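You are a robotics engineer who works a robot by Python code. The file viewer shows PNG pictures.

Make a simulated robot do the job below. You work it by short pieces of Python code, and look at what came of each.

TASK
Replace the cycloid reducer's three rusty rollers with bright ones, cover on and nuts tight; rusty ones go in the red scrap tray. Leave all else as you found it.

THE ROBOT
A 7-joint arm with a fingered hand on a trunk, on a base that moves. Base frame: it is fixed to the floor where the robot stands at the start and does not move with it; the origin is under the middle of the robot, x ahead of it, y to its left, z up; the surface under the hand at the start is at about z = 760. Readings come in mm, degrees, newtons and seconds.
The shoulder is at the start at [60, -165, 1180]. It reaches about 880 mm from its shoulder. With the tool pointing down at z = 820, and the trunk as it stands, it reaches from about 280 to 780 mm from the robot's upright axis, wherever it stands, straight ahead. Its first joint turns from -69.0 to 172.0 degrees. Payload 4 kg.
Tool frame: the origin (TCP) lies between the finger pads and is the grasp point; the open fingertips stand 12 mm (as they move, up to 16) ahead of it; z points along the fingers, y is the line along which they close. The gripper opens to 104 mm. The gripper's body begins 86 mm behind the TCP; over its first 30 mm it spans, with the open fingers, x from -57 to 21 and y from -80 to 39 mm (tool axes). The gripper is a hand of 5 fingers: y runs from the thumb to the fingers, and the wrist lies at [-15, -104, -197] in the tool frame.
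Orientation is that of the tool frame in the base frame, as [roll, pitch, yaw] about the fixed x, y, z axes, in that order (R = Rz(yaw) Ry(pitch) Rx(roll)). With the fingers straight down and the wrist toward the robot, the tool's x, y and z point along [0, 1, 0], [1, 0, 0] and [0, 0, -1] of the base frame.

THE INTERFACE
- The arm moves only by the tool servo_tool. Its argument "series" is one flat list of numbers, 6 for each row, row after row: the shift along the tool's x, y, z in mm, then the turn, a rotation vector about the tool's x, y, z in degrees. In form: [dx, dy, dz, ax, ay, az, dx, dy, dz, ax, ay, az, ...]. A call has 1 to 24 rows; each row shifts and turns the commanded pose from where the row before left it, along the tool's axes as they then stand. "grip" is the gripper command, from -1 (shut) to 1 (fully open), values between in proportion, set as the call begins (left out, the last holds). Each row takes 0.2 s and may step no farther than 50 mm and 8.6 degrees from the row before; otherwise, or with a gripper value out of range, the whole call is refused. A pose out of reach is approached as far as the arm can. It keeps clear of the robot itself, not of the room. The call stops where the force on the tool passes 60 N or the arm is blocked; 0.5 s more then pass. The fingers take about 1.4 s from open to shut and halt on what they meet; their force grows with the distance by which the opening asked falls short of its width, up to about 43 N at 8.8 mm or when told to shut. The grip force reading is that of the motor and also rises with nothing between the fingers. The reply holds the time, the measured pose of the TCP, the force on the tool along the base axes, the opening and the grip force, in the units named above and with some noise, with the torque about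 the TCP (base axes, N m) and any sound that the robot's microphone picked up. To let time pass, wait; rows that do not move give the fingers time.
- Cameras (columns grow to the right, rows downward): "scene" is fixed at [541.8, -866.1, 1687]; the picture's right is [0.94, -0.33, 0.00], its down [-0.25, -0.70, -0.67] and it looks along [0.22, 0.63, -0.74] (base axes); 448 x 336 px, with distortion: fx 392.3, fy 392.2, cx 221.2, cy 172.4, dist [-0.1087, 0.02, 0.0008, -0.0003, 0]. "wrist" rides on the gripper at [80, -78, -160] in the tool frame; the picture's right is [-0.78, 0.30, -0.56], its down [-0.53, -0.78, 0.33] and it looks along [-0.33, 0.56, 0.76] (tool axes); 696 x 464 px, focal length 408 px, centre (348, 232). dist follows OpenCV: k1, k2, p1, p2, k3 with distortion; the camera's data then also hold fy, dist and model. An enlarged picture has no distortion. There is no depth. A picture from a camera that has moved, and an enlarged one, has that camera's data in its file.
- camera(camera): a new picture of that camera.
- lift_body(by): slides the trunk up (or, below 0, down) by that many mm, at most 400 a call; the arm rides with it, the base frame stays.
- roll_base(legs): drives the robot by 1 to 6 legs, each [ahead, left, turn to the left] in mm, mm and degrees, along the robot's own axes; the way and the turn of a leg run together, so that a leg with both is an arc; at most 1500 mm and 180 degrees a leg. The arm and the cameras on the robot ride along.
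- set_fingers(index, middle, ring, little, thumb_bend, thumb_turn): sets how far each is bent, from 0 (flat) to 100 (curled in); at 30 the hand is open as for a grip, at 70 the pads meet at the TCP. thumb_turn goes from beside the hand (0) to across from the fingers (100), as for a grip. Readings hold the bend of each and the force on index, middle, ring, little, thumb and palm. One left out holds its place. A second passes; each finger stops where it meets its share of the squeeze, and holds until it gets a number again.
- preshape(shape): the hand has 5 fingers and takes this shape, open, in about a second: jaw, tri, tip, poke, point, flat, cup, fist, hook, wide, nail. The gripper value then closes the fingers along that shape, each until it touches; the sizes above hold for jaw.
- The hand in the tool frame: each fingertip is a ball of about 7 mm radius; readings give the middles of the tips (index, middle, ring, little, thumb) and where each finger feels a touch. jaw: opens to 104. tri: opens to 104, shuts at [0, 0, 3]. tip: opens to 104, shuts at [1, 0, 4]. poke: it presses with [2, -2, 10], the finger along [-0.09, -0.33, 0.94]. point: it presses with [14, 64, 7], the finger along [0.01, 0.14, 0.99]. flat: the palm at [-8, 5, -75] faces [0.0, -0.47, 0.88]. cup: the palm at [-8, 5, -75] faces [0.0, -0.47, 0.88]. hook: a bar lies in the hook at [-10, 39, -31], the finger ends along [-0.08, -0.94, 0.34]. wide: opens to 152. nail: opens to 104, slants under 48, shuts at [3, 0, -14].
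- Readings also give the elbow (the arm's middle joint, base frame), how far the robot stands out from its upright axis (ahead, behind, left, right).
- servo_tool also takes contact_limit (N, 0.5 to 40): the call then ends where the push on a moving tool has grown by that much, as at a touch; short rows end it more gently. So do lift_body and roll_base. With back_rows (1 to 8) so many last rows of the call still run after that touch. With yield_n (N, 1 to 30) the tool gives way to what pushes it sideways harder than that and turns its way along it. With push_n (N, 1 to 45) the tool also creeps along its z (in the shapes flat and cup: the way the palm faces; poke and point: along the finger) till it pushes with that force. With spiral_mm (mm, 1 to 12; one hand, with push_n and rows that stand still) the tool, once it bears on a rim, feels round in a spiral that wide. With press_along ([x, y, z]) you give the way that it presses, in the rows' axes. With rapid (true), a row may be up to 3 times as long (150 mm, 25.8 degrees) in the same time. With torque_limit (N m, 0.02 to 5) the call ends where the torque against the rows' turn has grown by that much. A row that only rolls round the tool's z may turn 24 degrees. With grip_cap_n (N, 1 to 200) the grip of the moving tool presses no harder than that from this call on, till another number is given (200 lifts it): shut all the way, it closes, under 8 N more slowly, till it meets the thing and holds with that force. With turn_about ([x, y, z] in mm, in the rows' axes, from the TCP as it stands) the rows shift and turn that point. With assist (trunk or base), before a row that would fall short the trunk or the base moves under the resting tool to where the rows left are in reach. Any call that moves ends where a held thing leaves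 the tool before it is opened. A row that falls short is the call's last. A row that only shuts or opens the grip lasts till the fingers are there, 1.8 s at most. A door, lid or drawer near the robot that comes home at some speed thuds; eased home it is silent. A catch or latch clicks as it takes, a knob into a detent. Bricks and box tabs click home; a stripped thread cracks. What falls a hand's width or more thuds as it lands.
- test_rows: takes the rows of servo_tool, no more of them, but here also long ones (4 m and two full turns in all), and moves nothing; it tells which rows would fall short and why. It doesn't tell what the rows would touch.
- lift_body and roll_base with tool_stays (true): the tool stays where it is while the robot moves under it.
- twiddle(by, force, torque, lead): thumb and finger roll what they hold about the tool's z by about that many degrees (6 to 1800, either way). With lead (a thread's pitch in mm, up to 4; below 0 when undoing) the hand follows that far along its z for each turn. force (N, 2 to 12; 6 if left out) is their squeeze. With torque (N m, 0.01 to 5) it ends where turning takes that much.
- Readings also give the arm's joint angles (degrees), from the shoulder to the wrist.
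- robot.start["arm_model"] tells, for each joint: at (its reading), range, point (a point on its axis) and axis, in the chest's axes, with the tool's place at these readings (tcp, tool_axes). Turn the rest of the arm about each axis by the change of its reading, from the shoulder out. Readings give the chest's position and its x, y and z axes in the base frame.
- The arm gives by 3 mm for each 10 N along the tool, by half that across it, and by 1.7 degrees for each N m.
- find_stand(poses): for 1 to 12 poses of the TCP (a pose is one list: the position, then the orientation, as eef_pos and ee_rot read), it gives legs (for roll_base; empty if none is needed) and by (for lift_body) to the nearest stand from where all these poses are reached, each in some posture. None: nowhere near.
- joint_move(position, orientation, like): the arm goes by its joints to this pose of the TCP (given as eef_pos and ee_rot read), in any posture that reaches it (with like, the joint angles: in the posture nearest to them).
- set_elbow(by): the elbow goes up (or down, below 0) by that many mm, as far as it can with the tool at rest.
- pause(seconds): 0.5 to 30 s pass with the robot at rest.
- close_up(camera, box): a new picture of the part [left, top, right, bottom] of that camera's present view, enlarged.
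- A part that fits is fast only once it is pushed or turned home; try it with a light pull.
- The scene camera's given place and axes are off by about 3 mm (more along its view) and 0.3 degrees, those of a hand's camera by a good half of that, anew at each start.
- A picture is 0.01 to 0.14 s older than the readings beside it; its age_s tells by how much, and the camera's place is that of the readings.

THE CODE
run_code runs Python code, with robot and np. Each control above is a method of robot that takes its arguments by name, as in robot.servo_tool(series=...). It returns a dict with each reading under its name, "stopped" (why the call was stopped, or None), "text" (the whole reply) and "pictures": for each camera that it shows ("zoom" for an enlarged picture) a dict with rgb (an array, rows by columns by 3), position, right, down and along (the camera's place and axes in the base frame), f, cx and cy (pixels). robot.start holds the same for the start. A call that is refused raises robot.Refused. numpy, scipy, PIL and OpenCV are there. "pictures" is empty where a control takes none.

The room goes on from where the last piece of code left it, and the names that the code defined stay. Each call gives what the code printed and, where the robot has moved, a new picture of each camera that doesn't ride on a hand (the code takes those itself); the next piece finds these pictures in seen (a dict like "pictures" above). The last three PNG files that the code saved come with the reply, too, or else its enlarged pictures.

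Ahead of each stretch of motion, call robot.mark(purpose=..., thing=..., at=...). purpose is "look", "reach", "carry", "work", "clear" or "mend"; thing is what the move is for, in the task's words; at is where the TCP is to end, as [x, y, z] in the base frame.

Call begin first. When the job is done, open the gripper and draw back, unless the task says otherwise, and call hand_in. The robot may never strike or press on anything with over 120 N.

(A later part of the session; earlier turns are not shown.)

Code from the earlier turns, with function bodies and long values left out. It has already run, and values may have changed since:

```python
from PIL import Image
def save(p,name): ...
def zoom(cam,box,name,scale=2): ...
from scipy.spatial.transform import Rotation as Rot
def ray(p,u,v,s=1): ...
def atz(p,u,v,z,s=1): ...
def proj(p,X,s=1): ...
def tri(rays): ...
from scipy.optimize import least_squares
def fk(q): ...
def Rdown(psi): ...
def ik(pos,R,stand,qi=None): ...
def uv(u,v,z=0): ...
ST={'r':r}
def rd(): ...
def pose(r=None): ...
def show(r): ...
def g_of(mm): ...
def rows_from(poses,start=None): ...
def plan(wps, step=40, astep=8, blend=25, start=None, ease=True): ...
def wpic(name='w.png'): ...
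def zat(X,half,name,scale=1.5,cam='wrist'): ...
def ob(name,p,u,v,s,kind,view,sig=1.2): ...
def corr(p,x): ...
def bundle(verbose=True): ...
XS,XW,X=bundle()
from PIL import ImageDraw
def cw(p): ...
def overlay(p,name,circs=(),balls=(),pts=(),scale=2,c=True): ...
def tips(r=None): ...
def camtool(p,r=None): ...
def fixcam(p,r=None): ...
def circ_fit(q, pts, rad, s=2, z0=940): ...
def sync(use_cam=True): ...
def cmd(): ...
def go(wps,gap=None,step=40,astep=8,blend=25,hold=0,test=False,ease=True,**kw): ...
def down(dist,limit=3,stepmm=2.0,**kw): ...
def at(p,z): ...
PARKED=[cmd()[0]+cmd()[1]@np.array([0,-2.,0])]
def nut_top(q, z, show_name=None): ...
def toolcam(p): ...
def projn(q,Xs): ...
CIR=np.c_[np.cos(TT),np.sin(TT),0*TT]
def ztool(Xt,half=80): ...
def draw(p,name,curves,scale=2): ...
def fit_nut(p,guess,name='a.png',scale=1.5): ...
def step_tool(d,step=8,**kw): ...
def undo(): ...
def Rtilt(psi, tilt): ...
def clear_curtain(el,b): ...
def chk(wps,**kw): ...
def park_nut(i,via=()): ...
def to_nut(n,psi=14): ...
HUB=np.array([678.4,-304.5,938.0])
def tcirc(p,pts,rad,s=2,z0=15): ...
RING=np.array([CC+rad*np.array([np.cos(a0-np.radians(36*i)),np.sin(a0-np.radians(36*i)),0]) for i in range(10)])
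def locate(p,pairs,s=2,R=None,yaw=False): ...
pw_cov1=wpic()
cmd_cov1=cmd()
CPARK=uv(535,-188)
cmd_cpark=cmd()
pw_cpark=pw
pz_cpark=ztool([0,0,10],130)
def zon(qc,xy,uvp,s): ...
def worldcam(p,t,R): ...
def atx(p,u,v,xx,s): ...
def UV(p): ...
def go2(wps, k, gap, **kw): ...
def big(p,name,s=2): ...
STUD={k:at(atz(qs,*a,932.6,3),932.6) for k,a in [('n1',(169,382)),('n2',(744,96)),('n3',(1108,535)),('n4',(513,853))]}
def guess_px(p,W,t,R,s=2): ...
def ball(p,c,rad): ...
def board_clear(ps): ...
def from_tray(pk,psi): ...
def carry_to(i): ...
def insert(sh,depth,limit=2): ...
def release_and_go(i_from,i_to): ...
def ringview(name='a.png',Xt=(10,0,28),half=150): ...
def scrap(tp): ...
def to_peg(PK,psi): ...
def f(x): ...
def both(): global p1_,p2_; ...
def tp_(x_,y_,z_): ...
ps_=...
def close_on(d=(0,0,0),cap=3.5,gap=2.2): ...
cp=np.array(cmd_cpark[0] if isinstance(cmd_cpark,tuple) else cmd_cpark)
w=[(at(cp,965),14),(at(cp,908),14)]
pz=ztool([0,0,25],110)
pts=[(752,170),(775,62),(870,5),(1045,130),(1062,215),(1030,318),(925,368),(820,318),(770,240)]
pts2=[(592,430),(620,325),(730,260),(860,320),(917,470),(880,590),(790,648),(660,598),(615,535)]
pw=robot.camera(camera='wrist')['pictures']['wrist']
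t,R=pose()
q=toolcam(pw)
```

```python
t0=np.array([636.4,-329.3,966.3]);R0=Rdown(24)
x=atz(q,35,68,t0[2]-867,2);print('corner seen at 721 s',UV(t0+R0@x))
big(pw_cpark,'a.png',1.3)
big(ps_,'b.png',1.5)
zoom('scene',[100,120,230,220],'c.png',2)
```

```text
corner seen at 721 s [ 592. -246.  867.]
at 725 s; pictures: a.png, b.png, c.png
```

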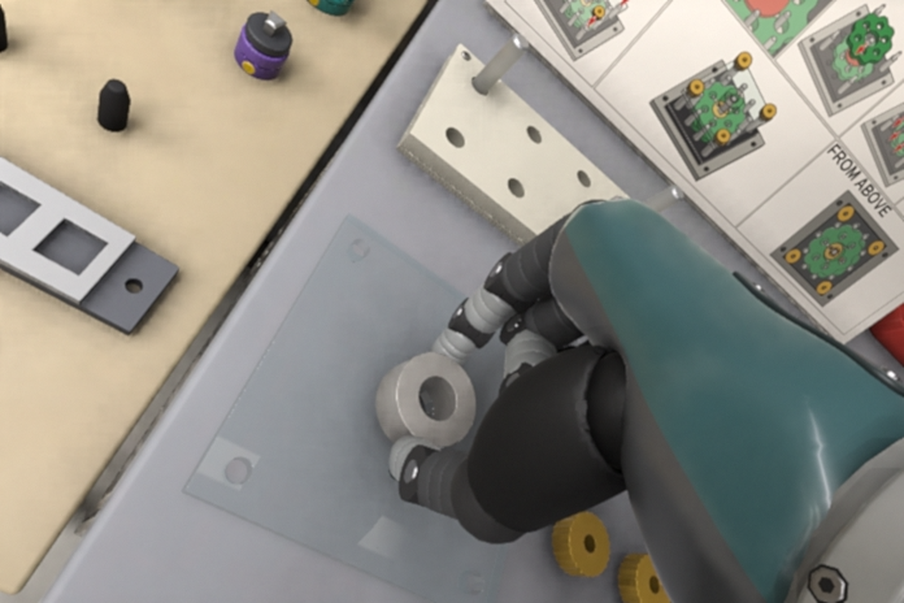

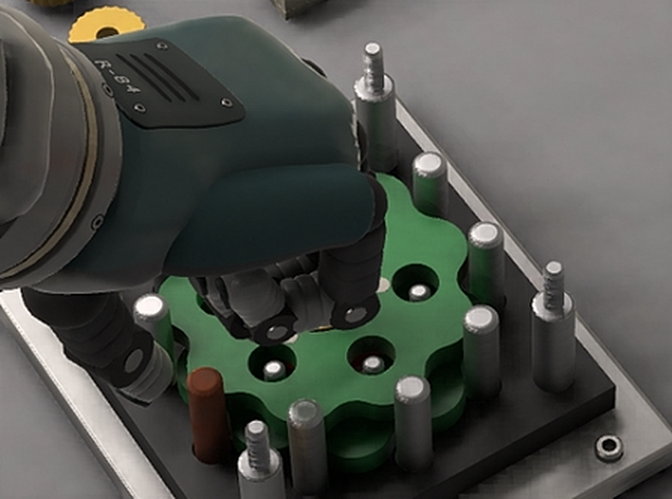

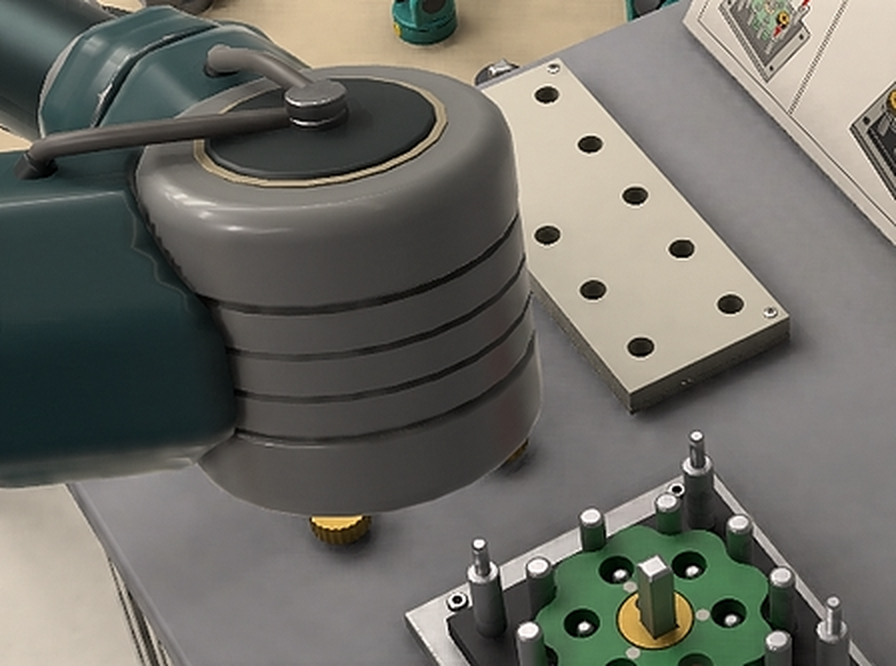

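```python
print(ST['r']['text'])
for j in robot.start['arm_model']['joints'] if isinstance(robot.start['arm_model'],dict) and 'joints' in robot.start['arm_model'] else [robot.start['arm_model']]: print(j)
tp,Rp=cmd_cpark
for nm,pic,tt,RR_,(u,v),s,z in [('rack old',pw_cpark,tp,Rp,(400,145),1.3,875),('rack new',pw,t,R,(580,266),2,875),('cov c2 old',pw_cpark,tp,Rp,(347,215),1.3,867),('cov c1 old',pw_cpark,tp,Rp,(185,491),1.3,867)]:
    x=atz(toolcam(pic),u,v,tt[2]-z,s);print(nm,UV(tt+RR_@x))
```

```text
time: 725.0
eef_pos: [564.8, -52.6, 907.5]
ee_rot: [-179.8, 0.2, 104.0]
contact_force: [-0.1, 0.2, 0.4]
ft_torque: [-0.02, 0.0, -0.02]
finger_gap: 52.9
grasp_force: 0.0
shape: tip
bend: [49.0, 93.0, 95.0, 96.0, 51.0, 100.0]
finger forces: [0.0, 0.0, 0.1, 0.0, 0.0, 0.1]
fingertips: [[-0.2, 32.1, 4.3], [-8.7, -3.8, -47.2], [-25.4, -7.5, -54.6], [-36.3, -7.5, -62.2], [0.4, -34.2, 2.7]]
joint angles: [92.7, 30.5, -109.1, 130.9, -136.3, 85.3, -72.0]
elbow: [579.5, -377.8, 1191.8]
joints allow a turn about the tool's z of: [280.0, -70.0]
trunk travel left (down, up): [-677.0, 233.0]
robot x, y, heading: [150.1, -153.8, 14.5]
stands out: [482.0, 240.0, 240.0, 394.0]
chest position: [153.5, -156.6, 1183.1]
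chest axes: [[0.9688, 0.2477, -0.0025], [-0.2477, 0.9688, 0.0018], [0.0029, -0.0011, 1.0]]
stops so far: 3
{'at': [108.61, 12.53, -84.61, 113.31, -106.16, 98.14, -81.21], 'range': [[-66.0, 170.0], [-23.0, 147.0], [-147.0, 147.0], [2.0, 144.0], [-164.0, 164.0], [-115.0, 115.0], [-172.0, 172.0]], 'point': [[57.0, -93.8, 0.2], [57.0, -163.8, 0.2], [151.2, -185.9, 32.3], [374.7, -218.0, 110.2], [372.0, -114.1, 119.3], [327.2, 98.8, 123.7], [360.5, 98.7, 79.9]], 'axis': [[0.0, -1.0, 0.001], [0.3215, -0.001, -0.9469], [0.9244, -0.2166, 0.3141], [-0.3394, -0.0908, 0.9362], [-0.2058, 0.9784, 0.0203], [-0.7871, -0.1531, -0.5975], [0.6047, -0.001, -0.7964]], 'slides': [False, False, False, False, False, False, False], 'tcp': [432.4, 113.6, -73.2], 'tool_axes': [[0.0004, 1.0, -0.0009], [1.0, -0.0004, 0.0037], [0.0037, -0.0009, -1.0]]}
rack old [ 632. -133.  875.]
rack new [ 636. -133.  874.]
cov c2 old [ 590. -129.  867.]
cov c1 old [ 476. -130.  867.]
at 725 s; pictures: none, as the robot has not moved
```

```python
c,R=cmd()
tgt=c+R@np.array([-9.3,33.6,25.5])
w=[(at(tgt,905),None),(at(tgt,tgt[2]+8),None)]
if chk(w,step=10,blend=5):
    robot.mark(purpose='reach',thing='cover',at=[float(a) for a in tgt])
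    r=go(w,step=10,blend=5,contact_limit=4)
pz=ztool([0,0,5],130); big(pz,'z1.png')
```

```text
t 727.5 pos [599.3, -53.6, 888.9] rot [-179.8, 0.2, 104.0] F [0.7, 0.6, 0.4] T [0.0, -0.03, 0.0] gap 52.9 gf 0.0 stop None
   tips [-0.2, 32.1, 4.3] [0.4, -34.2, 2.7] ff [0.1, 0.0, 0.0, 0.0, 0.1, 0.1] q [91.9, 31.9, -111.3, 125.2, -138.3, 79.3, -75.8]
   >> joints allow a turn about the tool's z of: [280.0, -60.0]
   >> stops so far: 3
at 728 s; pictures: scene, z1.png
```

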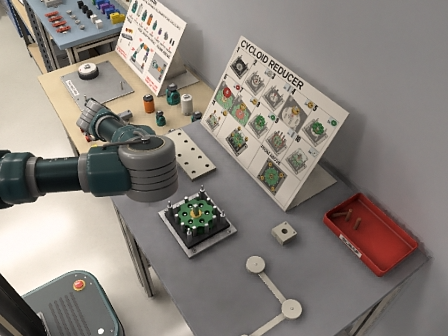

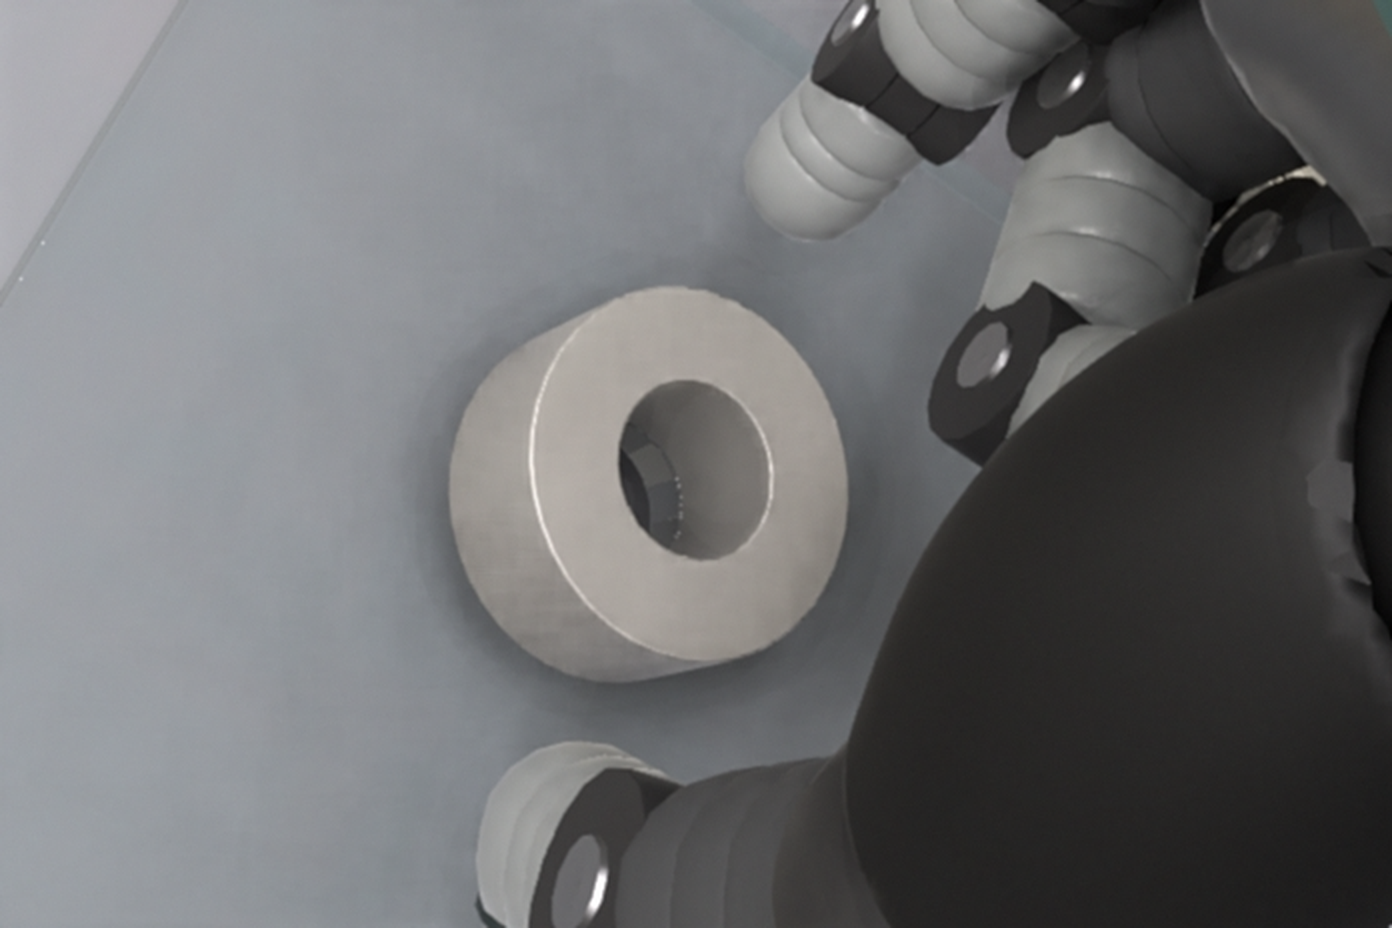

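```python
pts=[(531,450),(556,355),(670,287),(790,345),(848,490),(815,605),(705,660),(590,605),(545,535)]
x,e=tcirc(pz,pts,16.75,2,5);print(x,e)
d=x-np.array([0.5,-1.0,-2.6]);print(d)
if e<0.5 and abs(d[0])<3 and abs(d[1])<3 and 5<d[2]<10:
    r=step_tool(d,step=4,contact_limit=3)
    if not r['stopped']:
        r=show(robot.servo_tool(series=[0.]*30,grip=-1,grip_cap_n=10))
pz=ztool([0,0,5],130); big(pz,'z1.png')
pw=robot.camera(camera='wrist')['pictures']['wrist']; big(pw,'w.png'); big(pw_cov1,'w1.png')
```

```text
[-0.1 -0.4  5.4] 0.14
[-0.6  0.6  8. ]
t 728.7 pos [600.7, -53.7, 881.3] rot [-179.8, 0.2, 104.0] F [0.3, 0.2, -0.4] T [0.01, 0.0, -0.01] gap 52.9 gf 0.1 stop None
   tips [-0.2, 32.1, 4.3] [0.4, -34.2, 2.7] ff [0.0, 0.0, 0.0, 0.0, 0.0, 0.0] q [91.0, 31.8, -111.9, 124.5, -139.5, 78.8, -75.6]
   >> joints allow a turn about the tool's z of: [280.0, -60.0]
   >> stops so far: 3
t 730.9 pos [600.7, -53.8, 881.3] rot [-179.8, 0.2, 104.0] F [-0.2, 0.0, -0.2] T [0.0, -0.03, 0.02] gap 26.6 gf 9.9 stop None
   tips [1.2, 20.8, 3.7] [0.4, -23.2, 3.2] ff [10.1, 0.0, 0.0, 0.0, 10.2, 0.0] q [90.9, 31.8, -111.9, 124.5, -139.6, 78.8, -75.5]
   >> mean force: [-0.03, 0.05, 0.07]
   >> touch: [[0.2, 16.5, 3.6], -, -, -, [1.5, -17.7, 2.6]]
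   >> joints allow a turn about the tool's z of: [280.0, -60.0]
   >> stops so far: 3
at 731 s; pictures: scene, z1.png, w.png, w1.png
```

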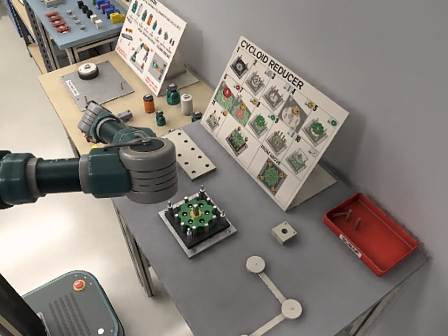

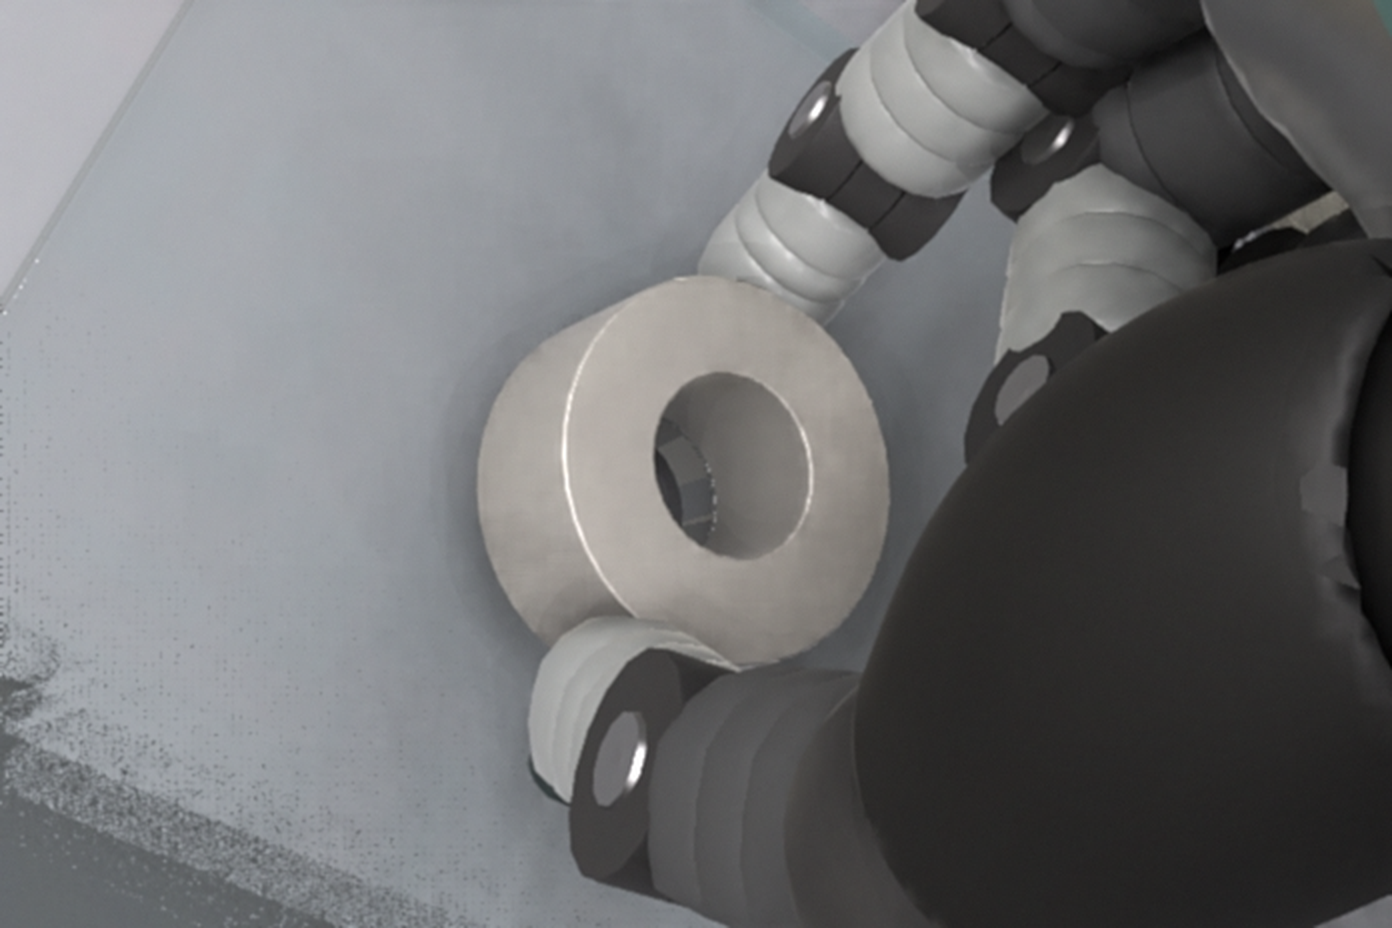

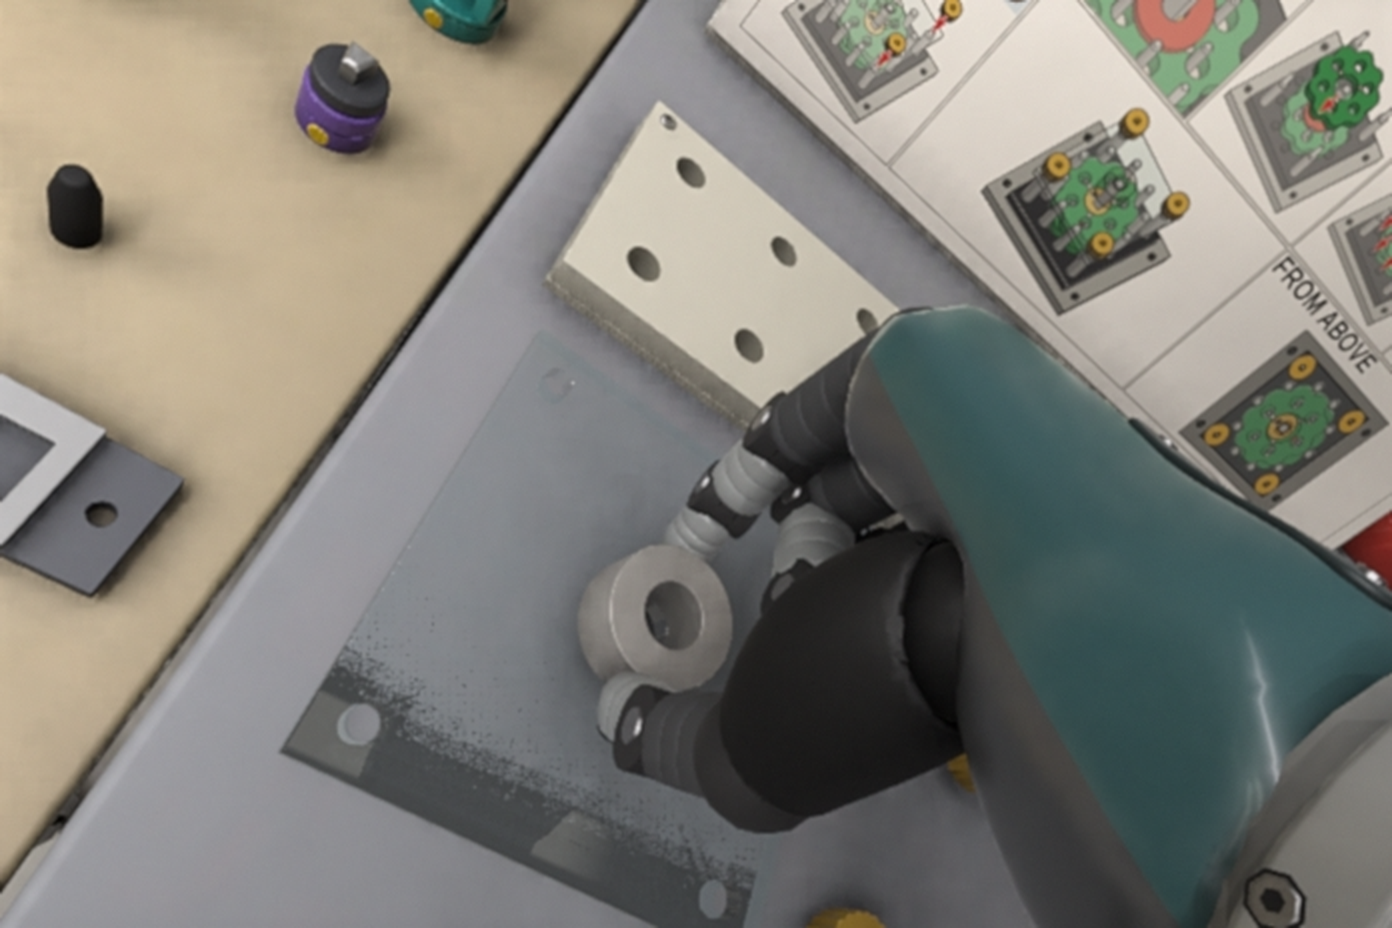

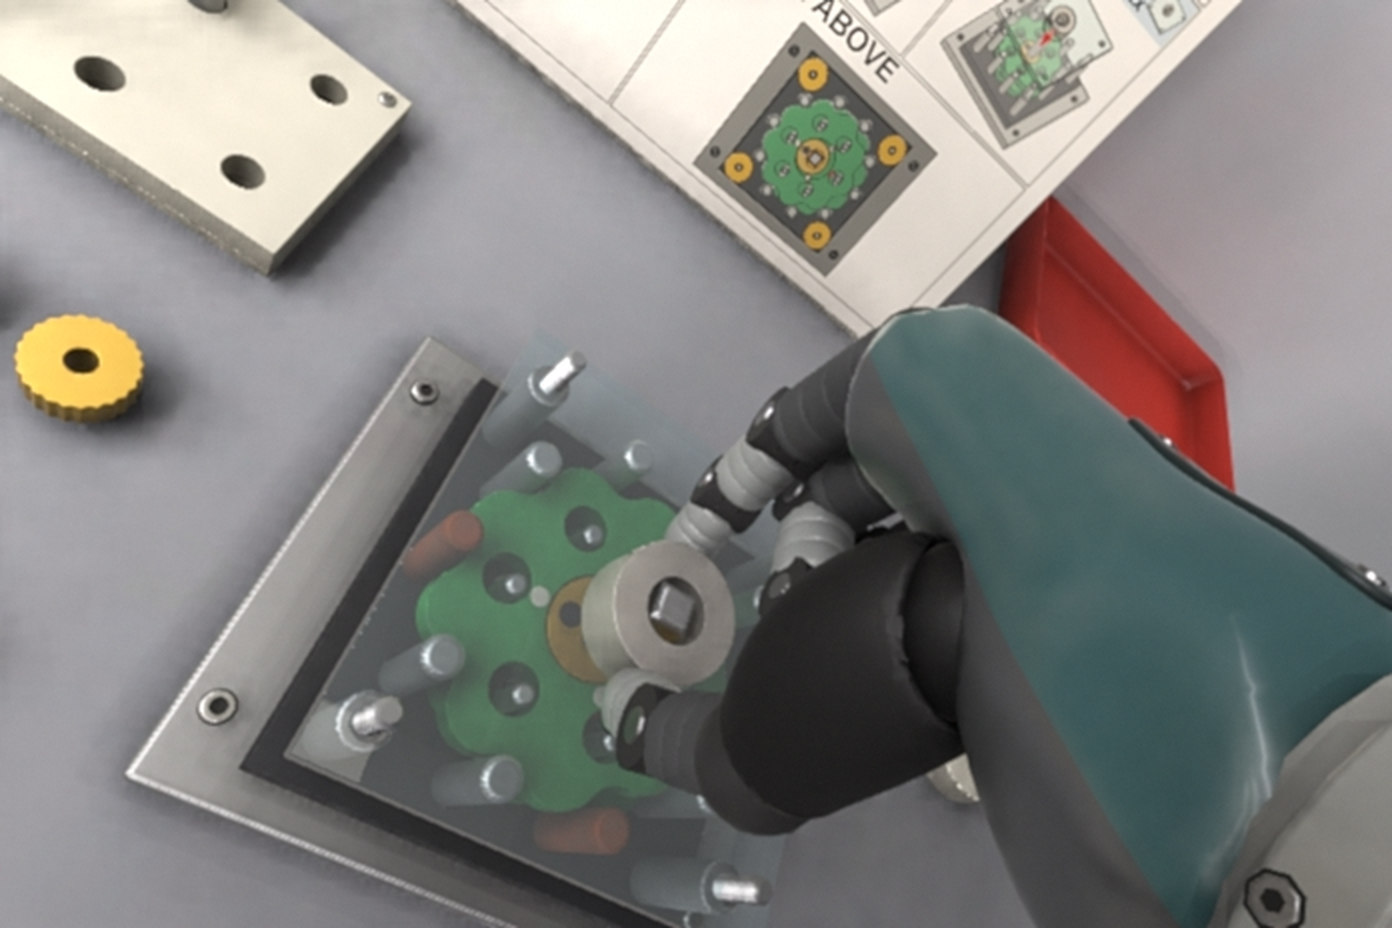

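```python
c,R=cmd();hp=cmd_cov1[0]
w=[(at(c,1000),None),(at(hp,1000),14),(at(hp,968),14)]
if chk(w,step=22,blend=20):
    robot.mark(purpose='carry',thing='cover',at=[float(a) for a in hp])
    r=go(w,step=22,blend=20,grip_cap_n=10)
pw=robot.camera(camera='wrist')['pictures']['wrist']; big(pw,'w.png')
zoom('scene',[160,165,246,237],'c.png',2)
```

```text
t 735.3 pos [677.3, -305.1, 968.3] rot [-179.8, 0.2, 104.0] F [0.9, -0.1, -1.5] T [0.0, -0.03, 0.02] gap 25.0 gf 9.9 stop None
   tips [0.2, 19.3, 4.2] [1.5, -21.9, 2.7] ff [8.8, 0.1, 0.0, 0.0, 8.8, 0.1] q [105.9, 81.4, -109.6, 127.1, -120.1, 61.5, -125.8]
   >> touch: [[-1.0, 15.2, 3.7], -, -, -, [2.4, -17.3, 2.9]]
   >> joints allow a turn about the tool's z of: [320.0, -20.0]
   >> stops so far: 3
at 735 s; pictures: scene, w.png, c.png
```

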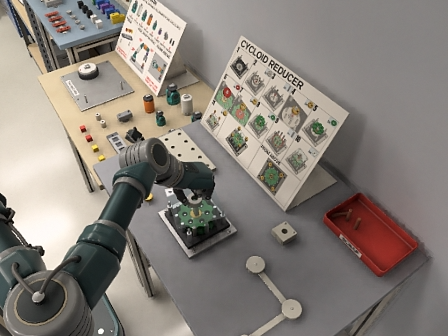

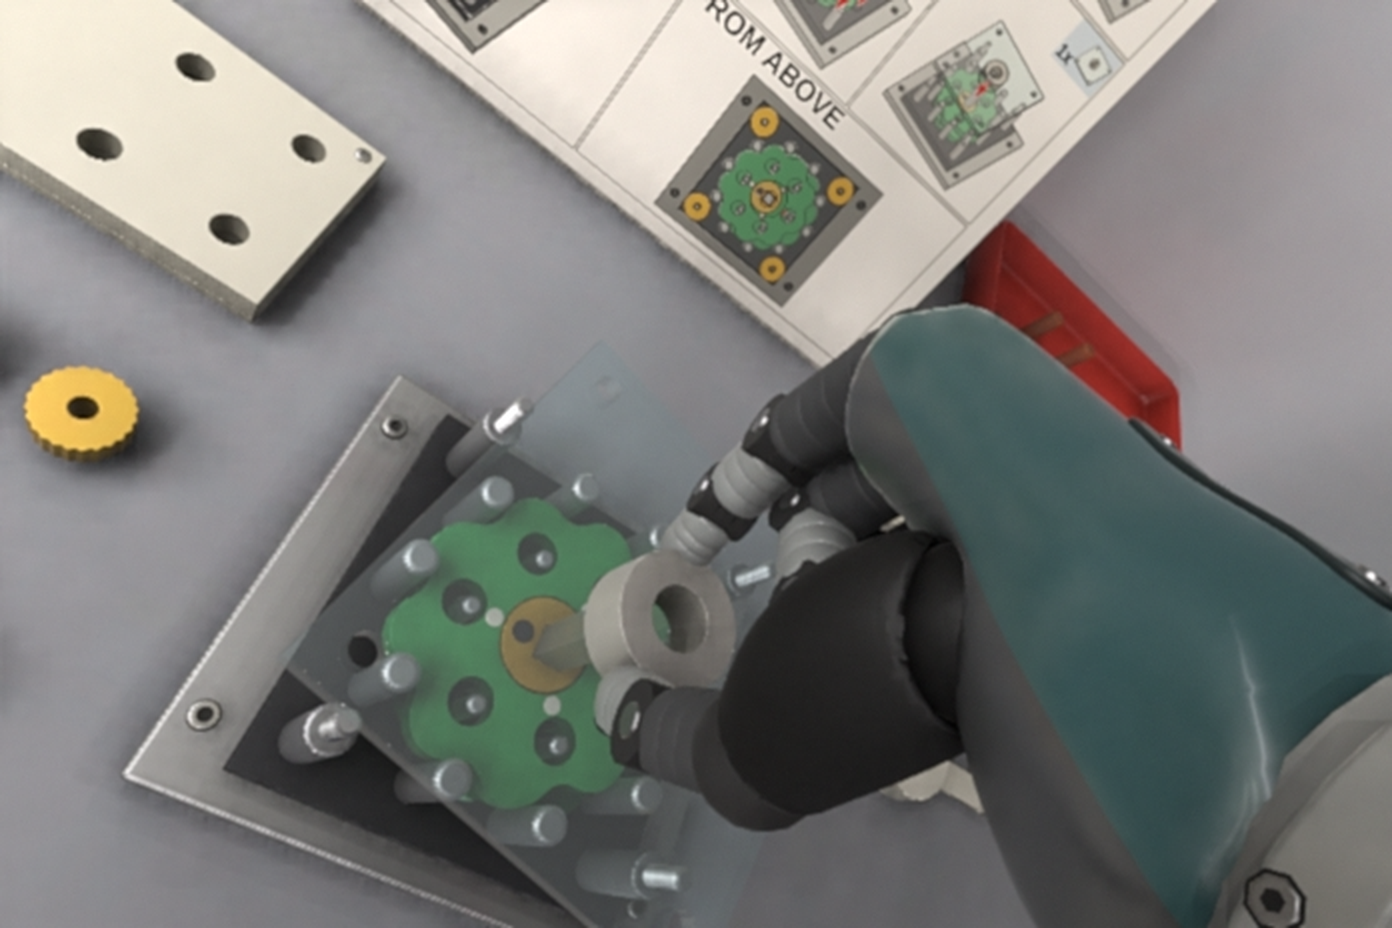

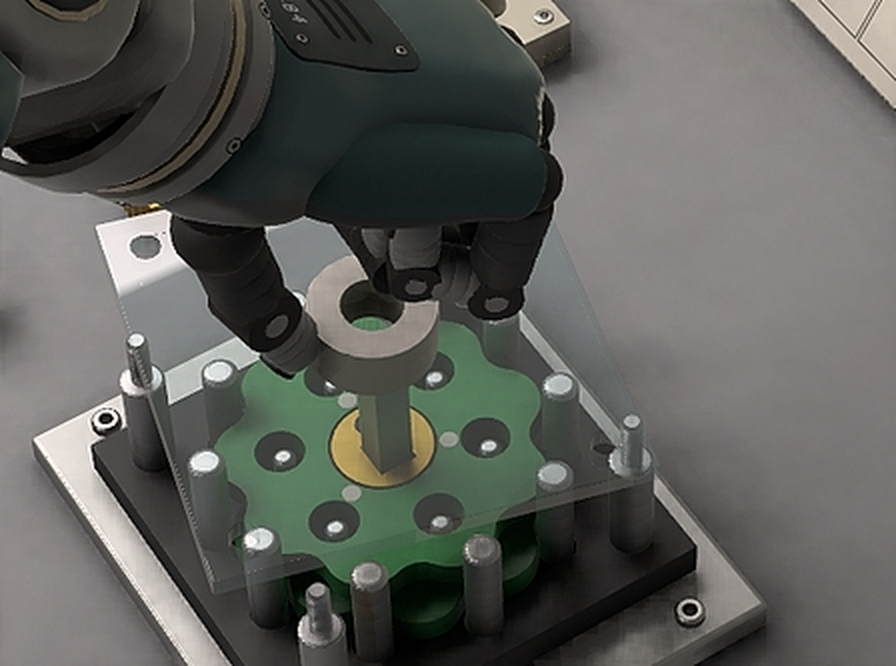

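```python
pA=zoom('wrist',[120,260,300,380],'a.png',2)
pB=zoom('wrist',[230,155,410,275],'b.png',2)
pC=zoom('wrist',[260,255,440,375],'c.png',2)
pS=robot.close_up(camera='scene',box=[160,165,246,237])['pictures']['zoom']
print(pS['rgb'].shape)
```

```text
(333, 448, 3)
at 735 s; pictures: a.png, b.png, c.png
```

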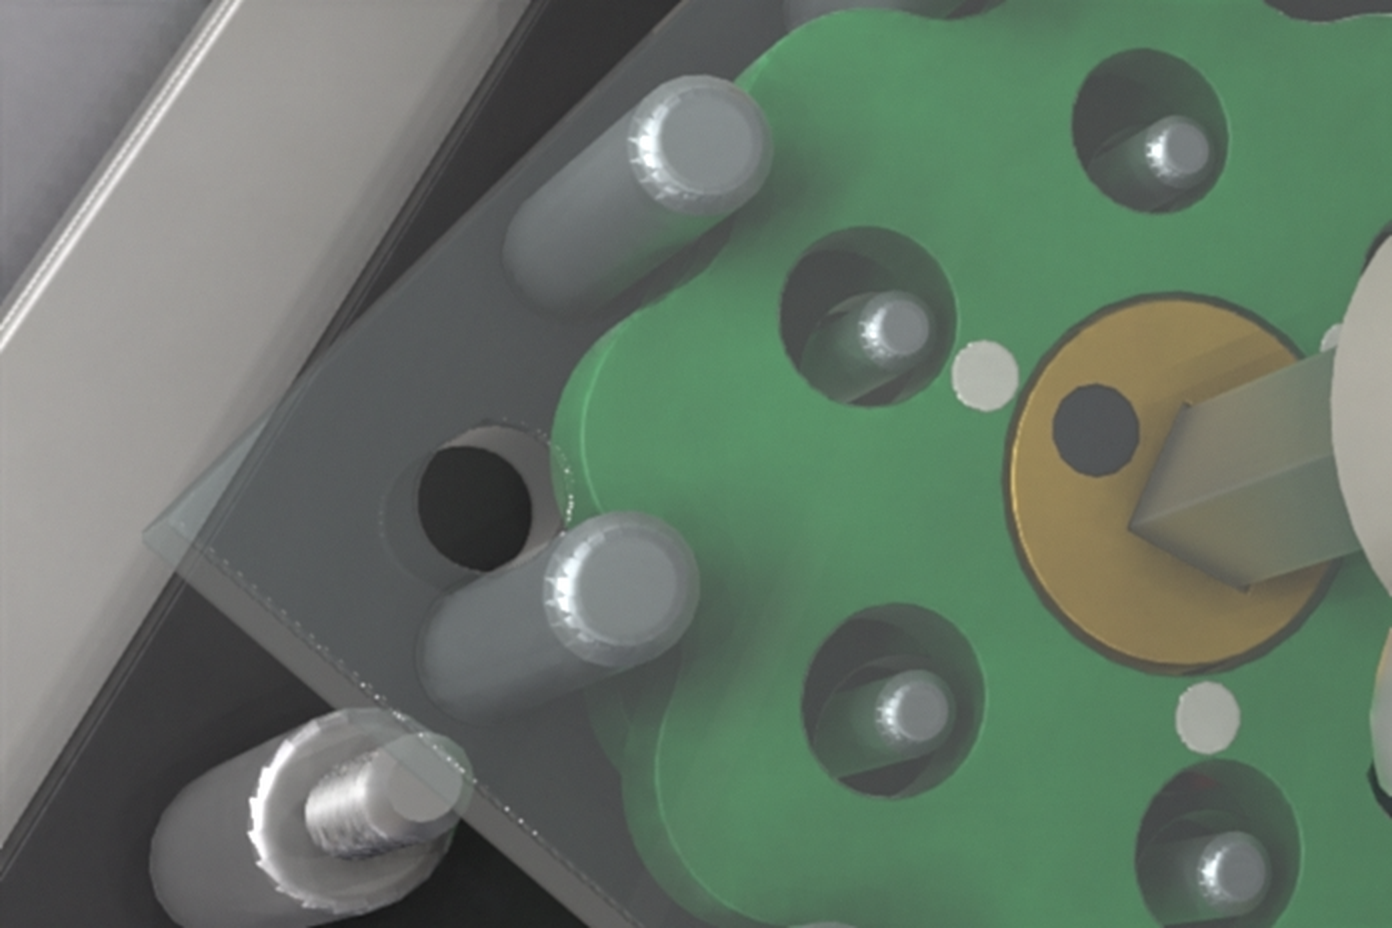

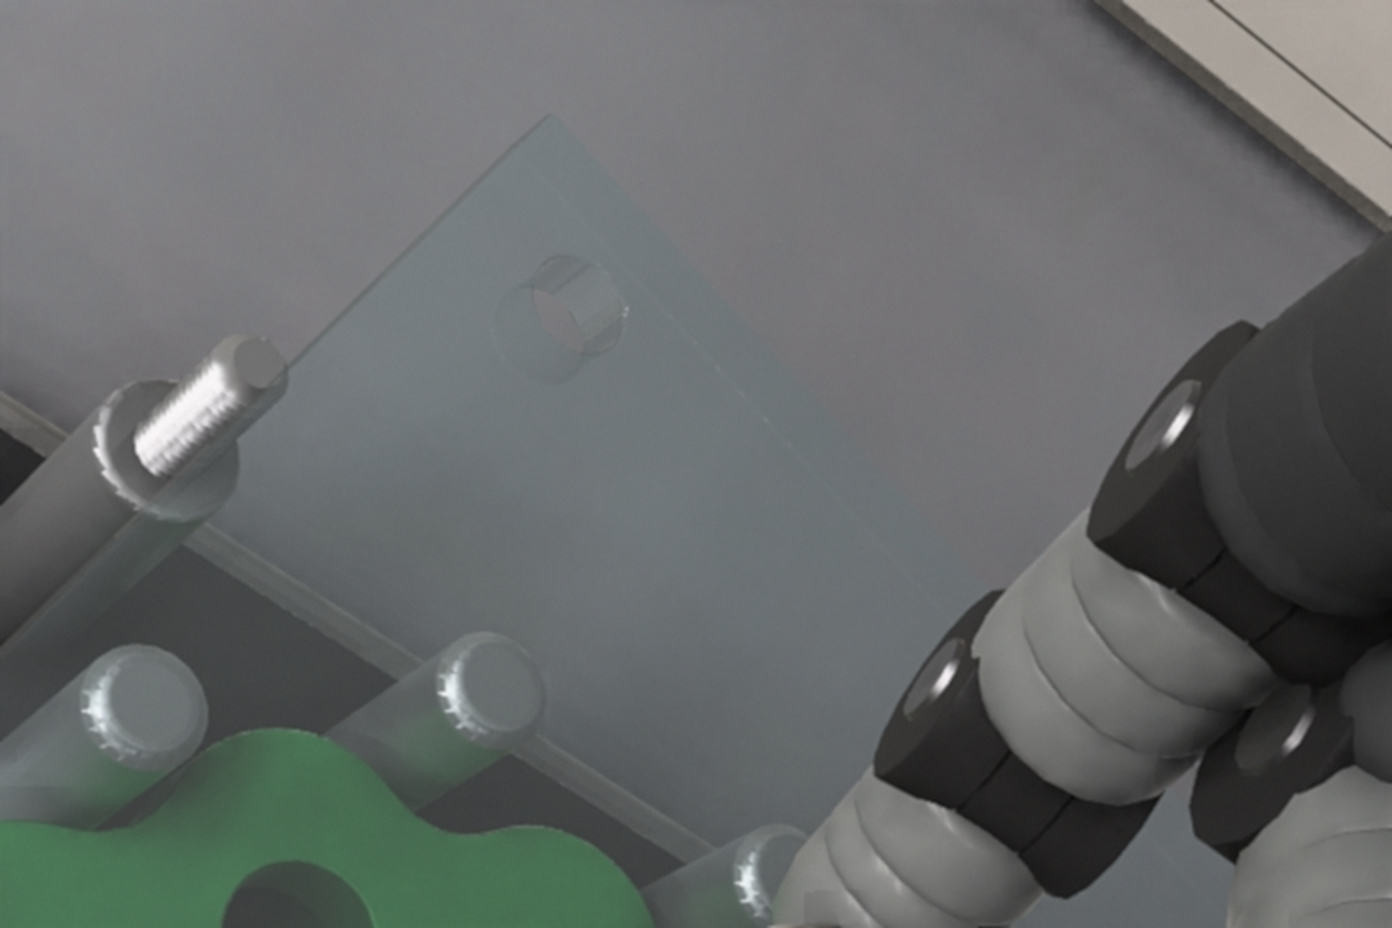

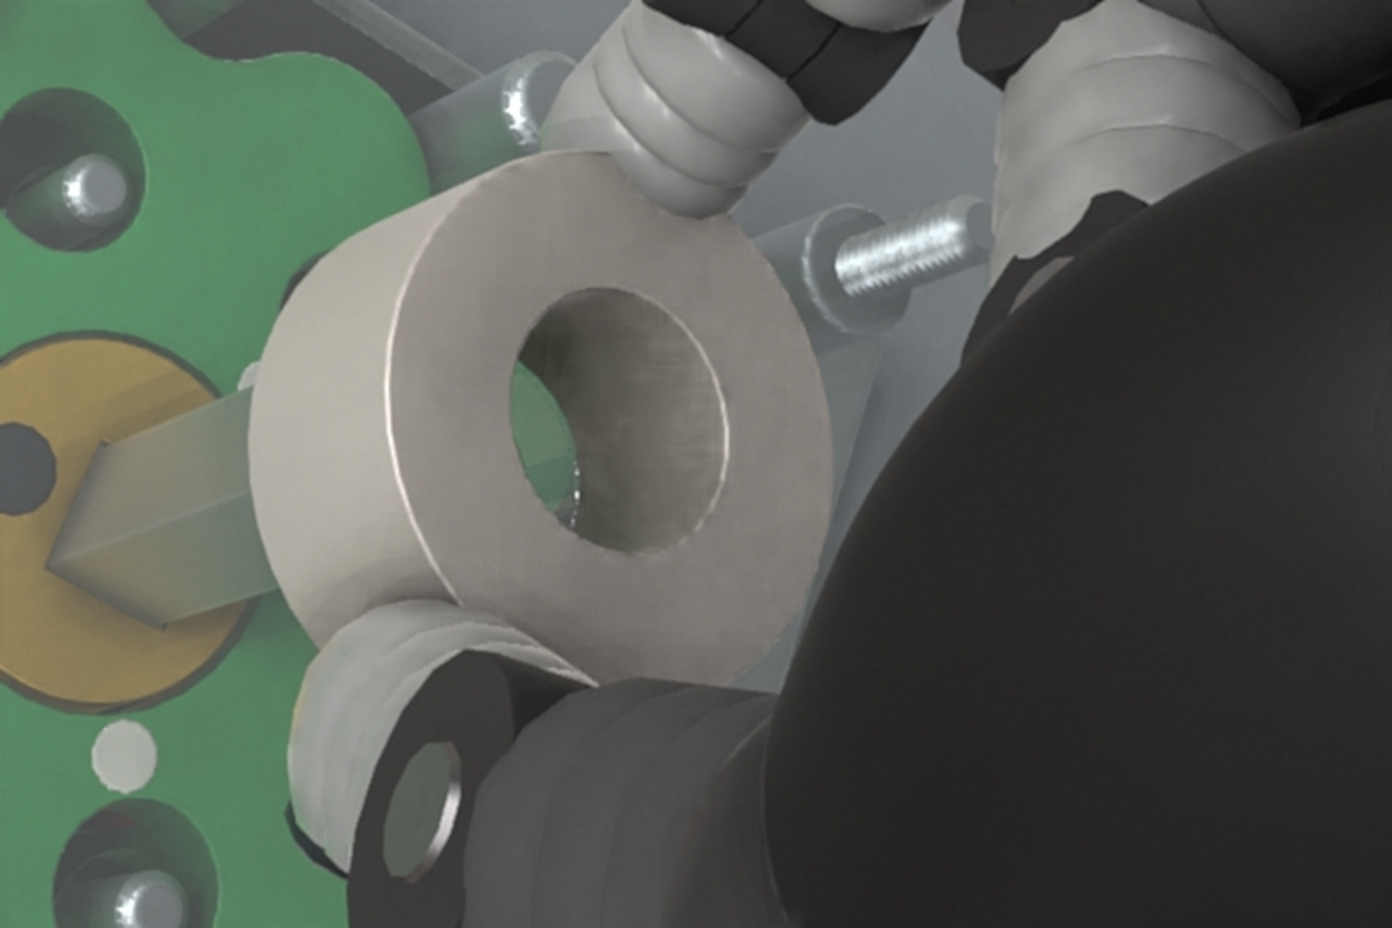

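```python
def fitcover(obs,rings,x0=None,HH=16.5):
    # cover frame: origin hub top centre, z down (as tool). obs: (cam,pt,px,s); rings:(cam,rad,z,[px],s)
    def f(x):
        Rc=Rot.from_rotvec(np.radians(x[3:6])).as_matrix();res=[]
        for q,pt,px,s,wt in obs:
            P_=x[:3]+Rc@np.array(pt,float);o,d=ray(q,px[0],px[1],s);d=d/np.linalg.norm(d)
            e=(P_-o)-d*((P_-o)@d);res+=list(e*wt)
        for q,rad,z,pxs,s in rings:
            for u,v in pxs:
                o,d=ray(q,u,v,s);o=Rc.T@(o-x[:3]);d=Rc.T@d;h=o+d*(z-o[2])/d[2];res.append(np.hypot(h[0],h[1])-rad)
        return np.array(res)
    so=least_squares(f,np.zeros(6) if x0 is None else x0);return so.x,np.round(so.fun,1)
qA,qB,qC=toolcam(pA),toolcam(pB),toolcam(pC)
HH=16.5
obs=[(qA,(47,-47,HH),(495,497),2,1),(qA,(47,-47,HH+6),(455,518),2,.5),(qA,(57,-57,HH+6),(143,542),2,.5),(qB,(47,47,HH),(579,305),2,1),(qB,(47,47,HH+6),(538,333),2,.5),(qB,(57,57,HH),(550,114),2,.5)]
rings=[(qC,16.75,0,[(387,400),(410,262),(470,182),(560,151),(770,265),(832,470),(805,600),(735,680),(455,595),(405,510)],2),(qC,8.1,0,[(512,400),(545,315),(605,288),(680,325),(728,430),(700,525),(635,555),(560,520)],2),(qC,16.75,HH,[(249,440),(268,340),(330,250),(262,550),(300,625)],2)]
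xc,res=fitcover(obs,rings);print(xc,res)
Rc=Rot.from_rotvec(np.radians(xc[3:])).as_matrix()
t,R=pose()
cor=np.array([[57,-57,HH+6],[57,57,HH+6],[-57,57,HH+6],[-57,-57,HH+6]])
print('corners world',(t+(xc[:3]+cor@Rc.T)@R.T))
qs=corr(cw(pS),XS)
im=Image.fromarray(pS['rgb']).resize((1344,999),Image.LANCZOS);dr=ImageDraw.Draw(im)
pts=np.r_[cor,cor-[0,0,6],16.75*CIR[::6]]
for sx in (-47,47):
    for sy in (-47,47): pts=np.r_[pts,4*CIR[::9]+[sx,sy,HH]]
for u,v in (projn(qs,t+(xc[:3]+pts@Rc.T)@R.T)+0.5)*3: dr.ellipse([u-2,v-2,u+2,v+2],fill=(255,0,255))
im.save('a.png')
print(rd()['fingertips'],rd()['finger_gap'])
```

```text
[-2.1 -1.2 -1.4  2.1  2.  13.8] [ 0.2 -0.2  0.1 -0.  -0.   0.  -0.3  0.2 -0.1  0.1  0.1 -0.1  0.  -0.1  0.1 -0.4 -0.2  0.1  0.   0.3  0.4  0.  -0.2 -0.2  0.1  0.2 -0.1  0.2 -0.1 -0.1 -0.
 -0.2  0.1  0.1  0.1 -0.  -0.4 -0.2  0.1 -0.1 -0.2]
corners world [[ 618.5 -250.1  951.1]
 [ 732.4 -249.6  946.2]
 [ 732.8 -363.6  943.3]
 [ 618.9 -364.1  948.2]]
[[0.2, 19.3, 4.2], [-8.5, -2.4, -59.1], [-25.4, -4.0, -64.7], [-36.8, -4.6, -70.5], [1.5, -21.9, 2.7]] 25.0
at 735 s; pictures: a.png
```

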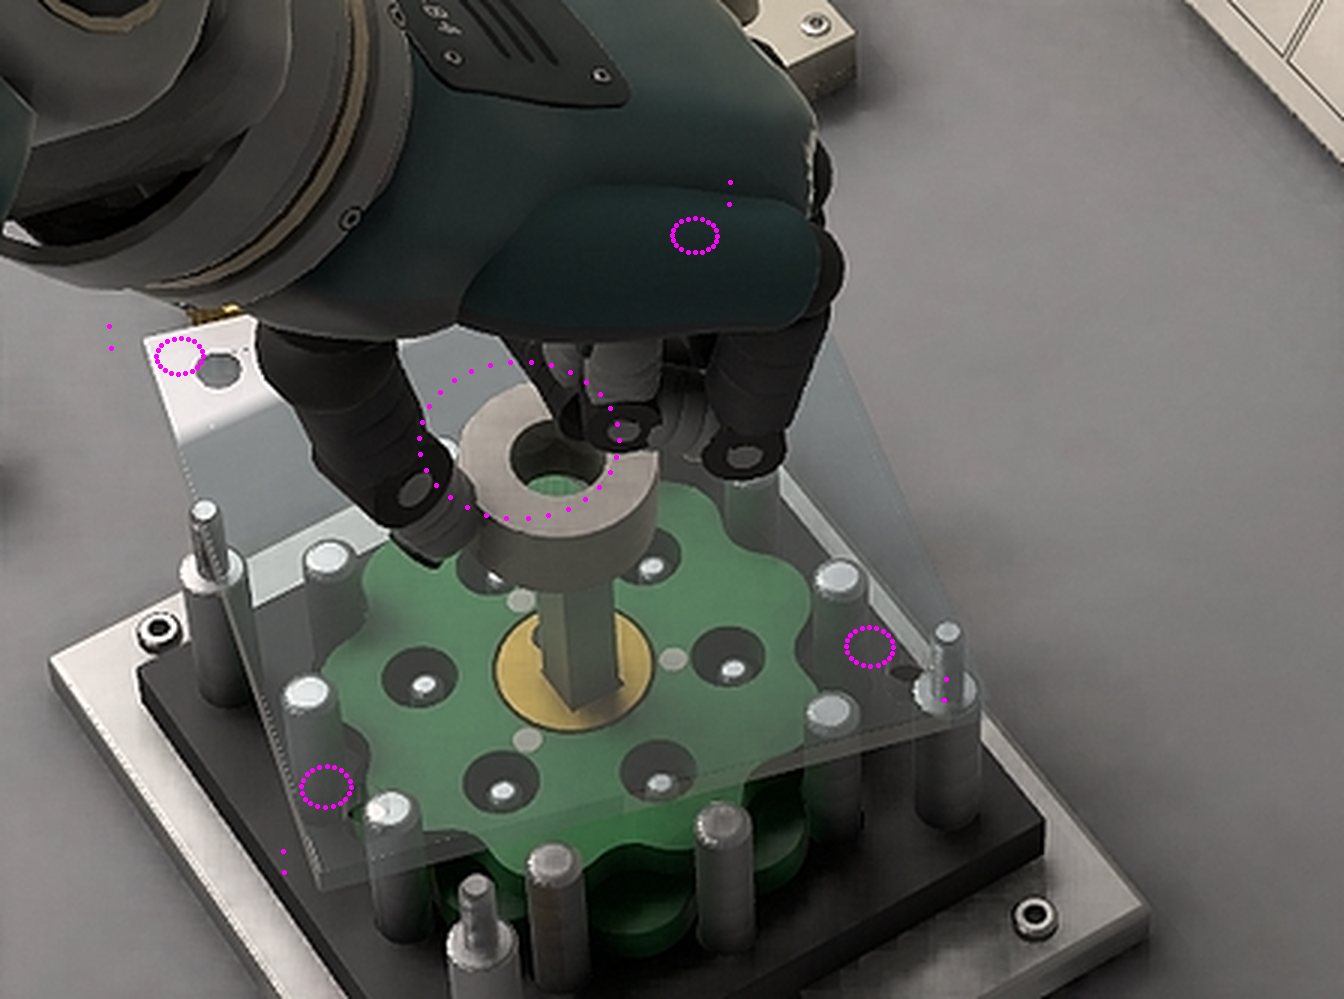

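```python
def locate_multi(obs,R=None):
    R=pose()[1] if R is None else R
    def f(x):
        Rx=Rot.from_euler('z',x[3],degrees=True).as_matrix()@R;res=[]
        for q,W,px,s in obs:
            P_=(np.array(W)-x[:3])@Rx;o,d=ray(q,px[0],px[1],s);d=d/np.linalg.norm(d);res+=list((P_-o)-d*((P_-o)@d))
        return np.r_[res,x[3]*0.3]
    so=least_squares(f,np.r_[pose()[0],0]);return so.x[:3],Rot.from_euler('z',so.x[3],degrees=True).as_matrix()@R,so.x[3],np.abs(so.fun).max().round(2)
tl,Rl,yw,e=locate_multi([(qA,STUD['n1'],(425,785),2),(qB,STUD['n2'],(260,362),2),(qC,STUD['n3'],(980,222),2),(qA,RING[9],(635,585),2),(qA,RING[0],(708,140),2),(qB,RING[1],(152,702),2),(qB,RING[2],(497,683),2)])
print(tl,yw,e,pose()[0])
SC=np.mean([STUD[k] for k in STUD],0);hd=np.degrees(np.arctan2(*((STUD['n2']-STUD['n1']+STUD['n3']-STUD['n4'])[1::-1])));print(SC,hd,STUD)
def cover_move(xc,tl,Rl,zbot):
    Rc=Rot.from_rotvec(np.radians(xc[3:])).as_matrix()
    Rd=Rdown(hd)@Rc.T; td=np.array([SC[0],SC[1],zbot+HH+6])-Rd@xc[:3]
    d=Rl.T@(td-tl);dR=Rl.T@Rd
    print('shift',d,'turn',np.degrees(Rot.from_matrix(dR).as_rotvec()))
    c,R=cmd();return c+R@d,R@dR
tg,Rg=cover_move(xc,tl,Rl,941)
if e<1 and chk([(tg,Rg)],step=6,astep=3):
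    robot.mark(purpose='carry',thing='cover',at=[float(tg[0]),float(tg[1]),936.0])
    r=go([(tg,Rg)],step=6,astep=3,grip_cap_n=10)
pA=zoom('wrist',[120,300,300,420],'a.png',2)
pB=zoom('wrist',[230,155,410,275],'b.png',2)
pC=zoom('wrist',[260,255,440,375],'c.png',2)
```

```text
[ 677.2 -305.   967.6] 0.07383545376536403 0.5 [ 677.3 -305.1  968.3]
[ 678.6 -304.4  932.6] 14.257865466876755 {'n1': array([ 621.5, -270.5,  932.6]), 'n2': array([ 712.5, -247.2,  932.6]), 'n3': array([ 735.8, -338.4,  932.6]), 'n4': array([ 644.7, -361.4,  932.6])}
shift [2.5 2.3 5.5] turn [ -2.4  -1.8 -13.9]
t 736.9 pos [678.3, -302.4, 962.0] rot [178.0, 2.1, 117.8] F [0.0, 0.4, -1.1] T [-0.03, 0.01, 0.01] gap 25.9 gf 9.8 stop None
   tips [0.2, 19.3, 4.2] [1.5, -21.9, 2.7] ff [9.1, 0.0, 0.1, 0.0, 8.9, 0.1] q [104.5, 83.6, -109.5, 125.7, -116.2, 52.7, -143.0]
   >> touch: [[0.0, 14.5, 4.3], -, -, -, [1.6, -17.0, 2.7]]
   >> joints allow a turn about the tool's z of: [330.0, -10.0]
   >> stops so far: 3
at 737 s; pictures: scene, a.png, b.png, c.png
```

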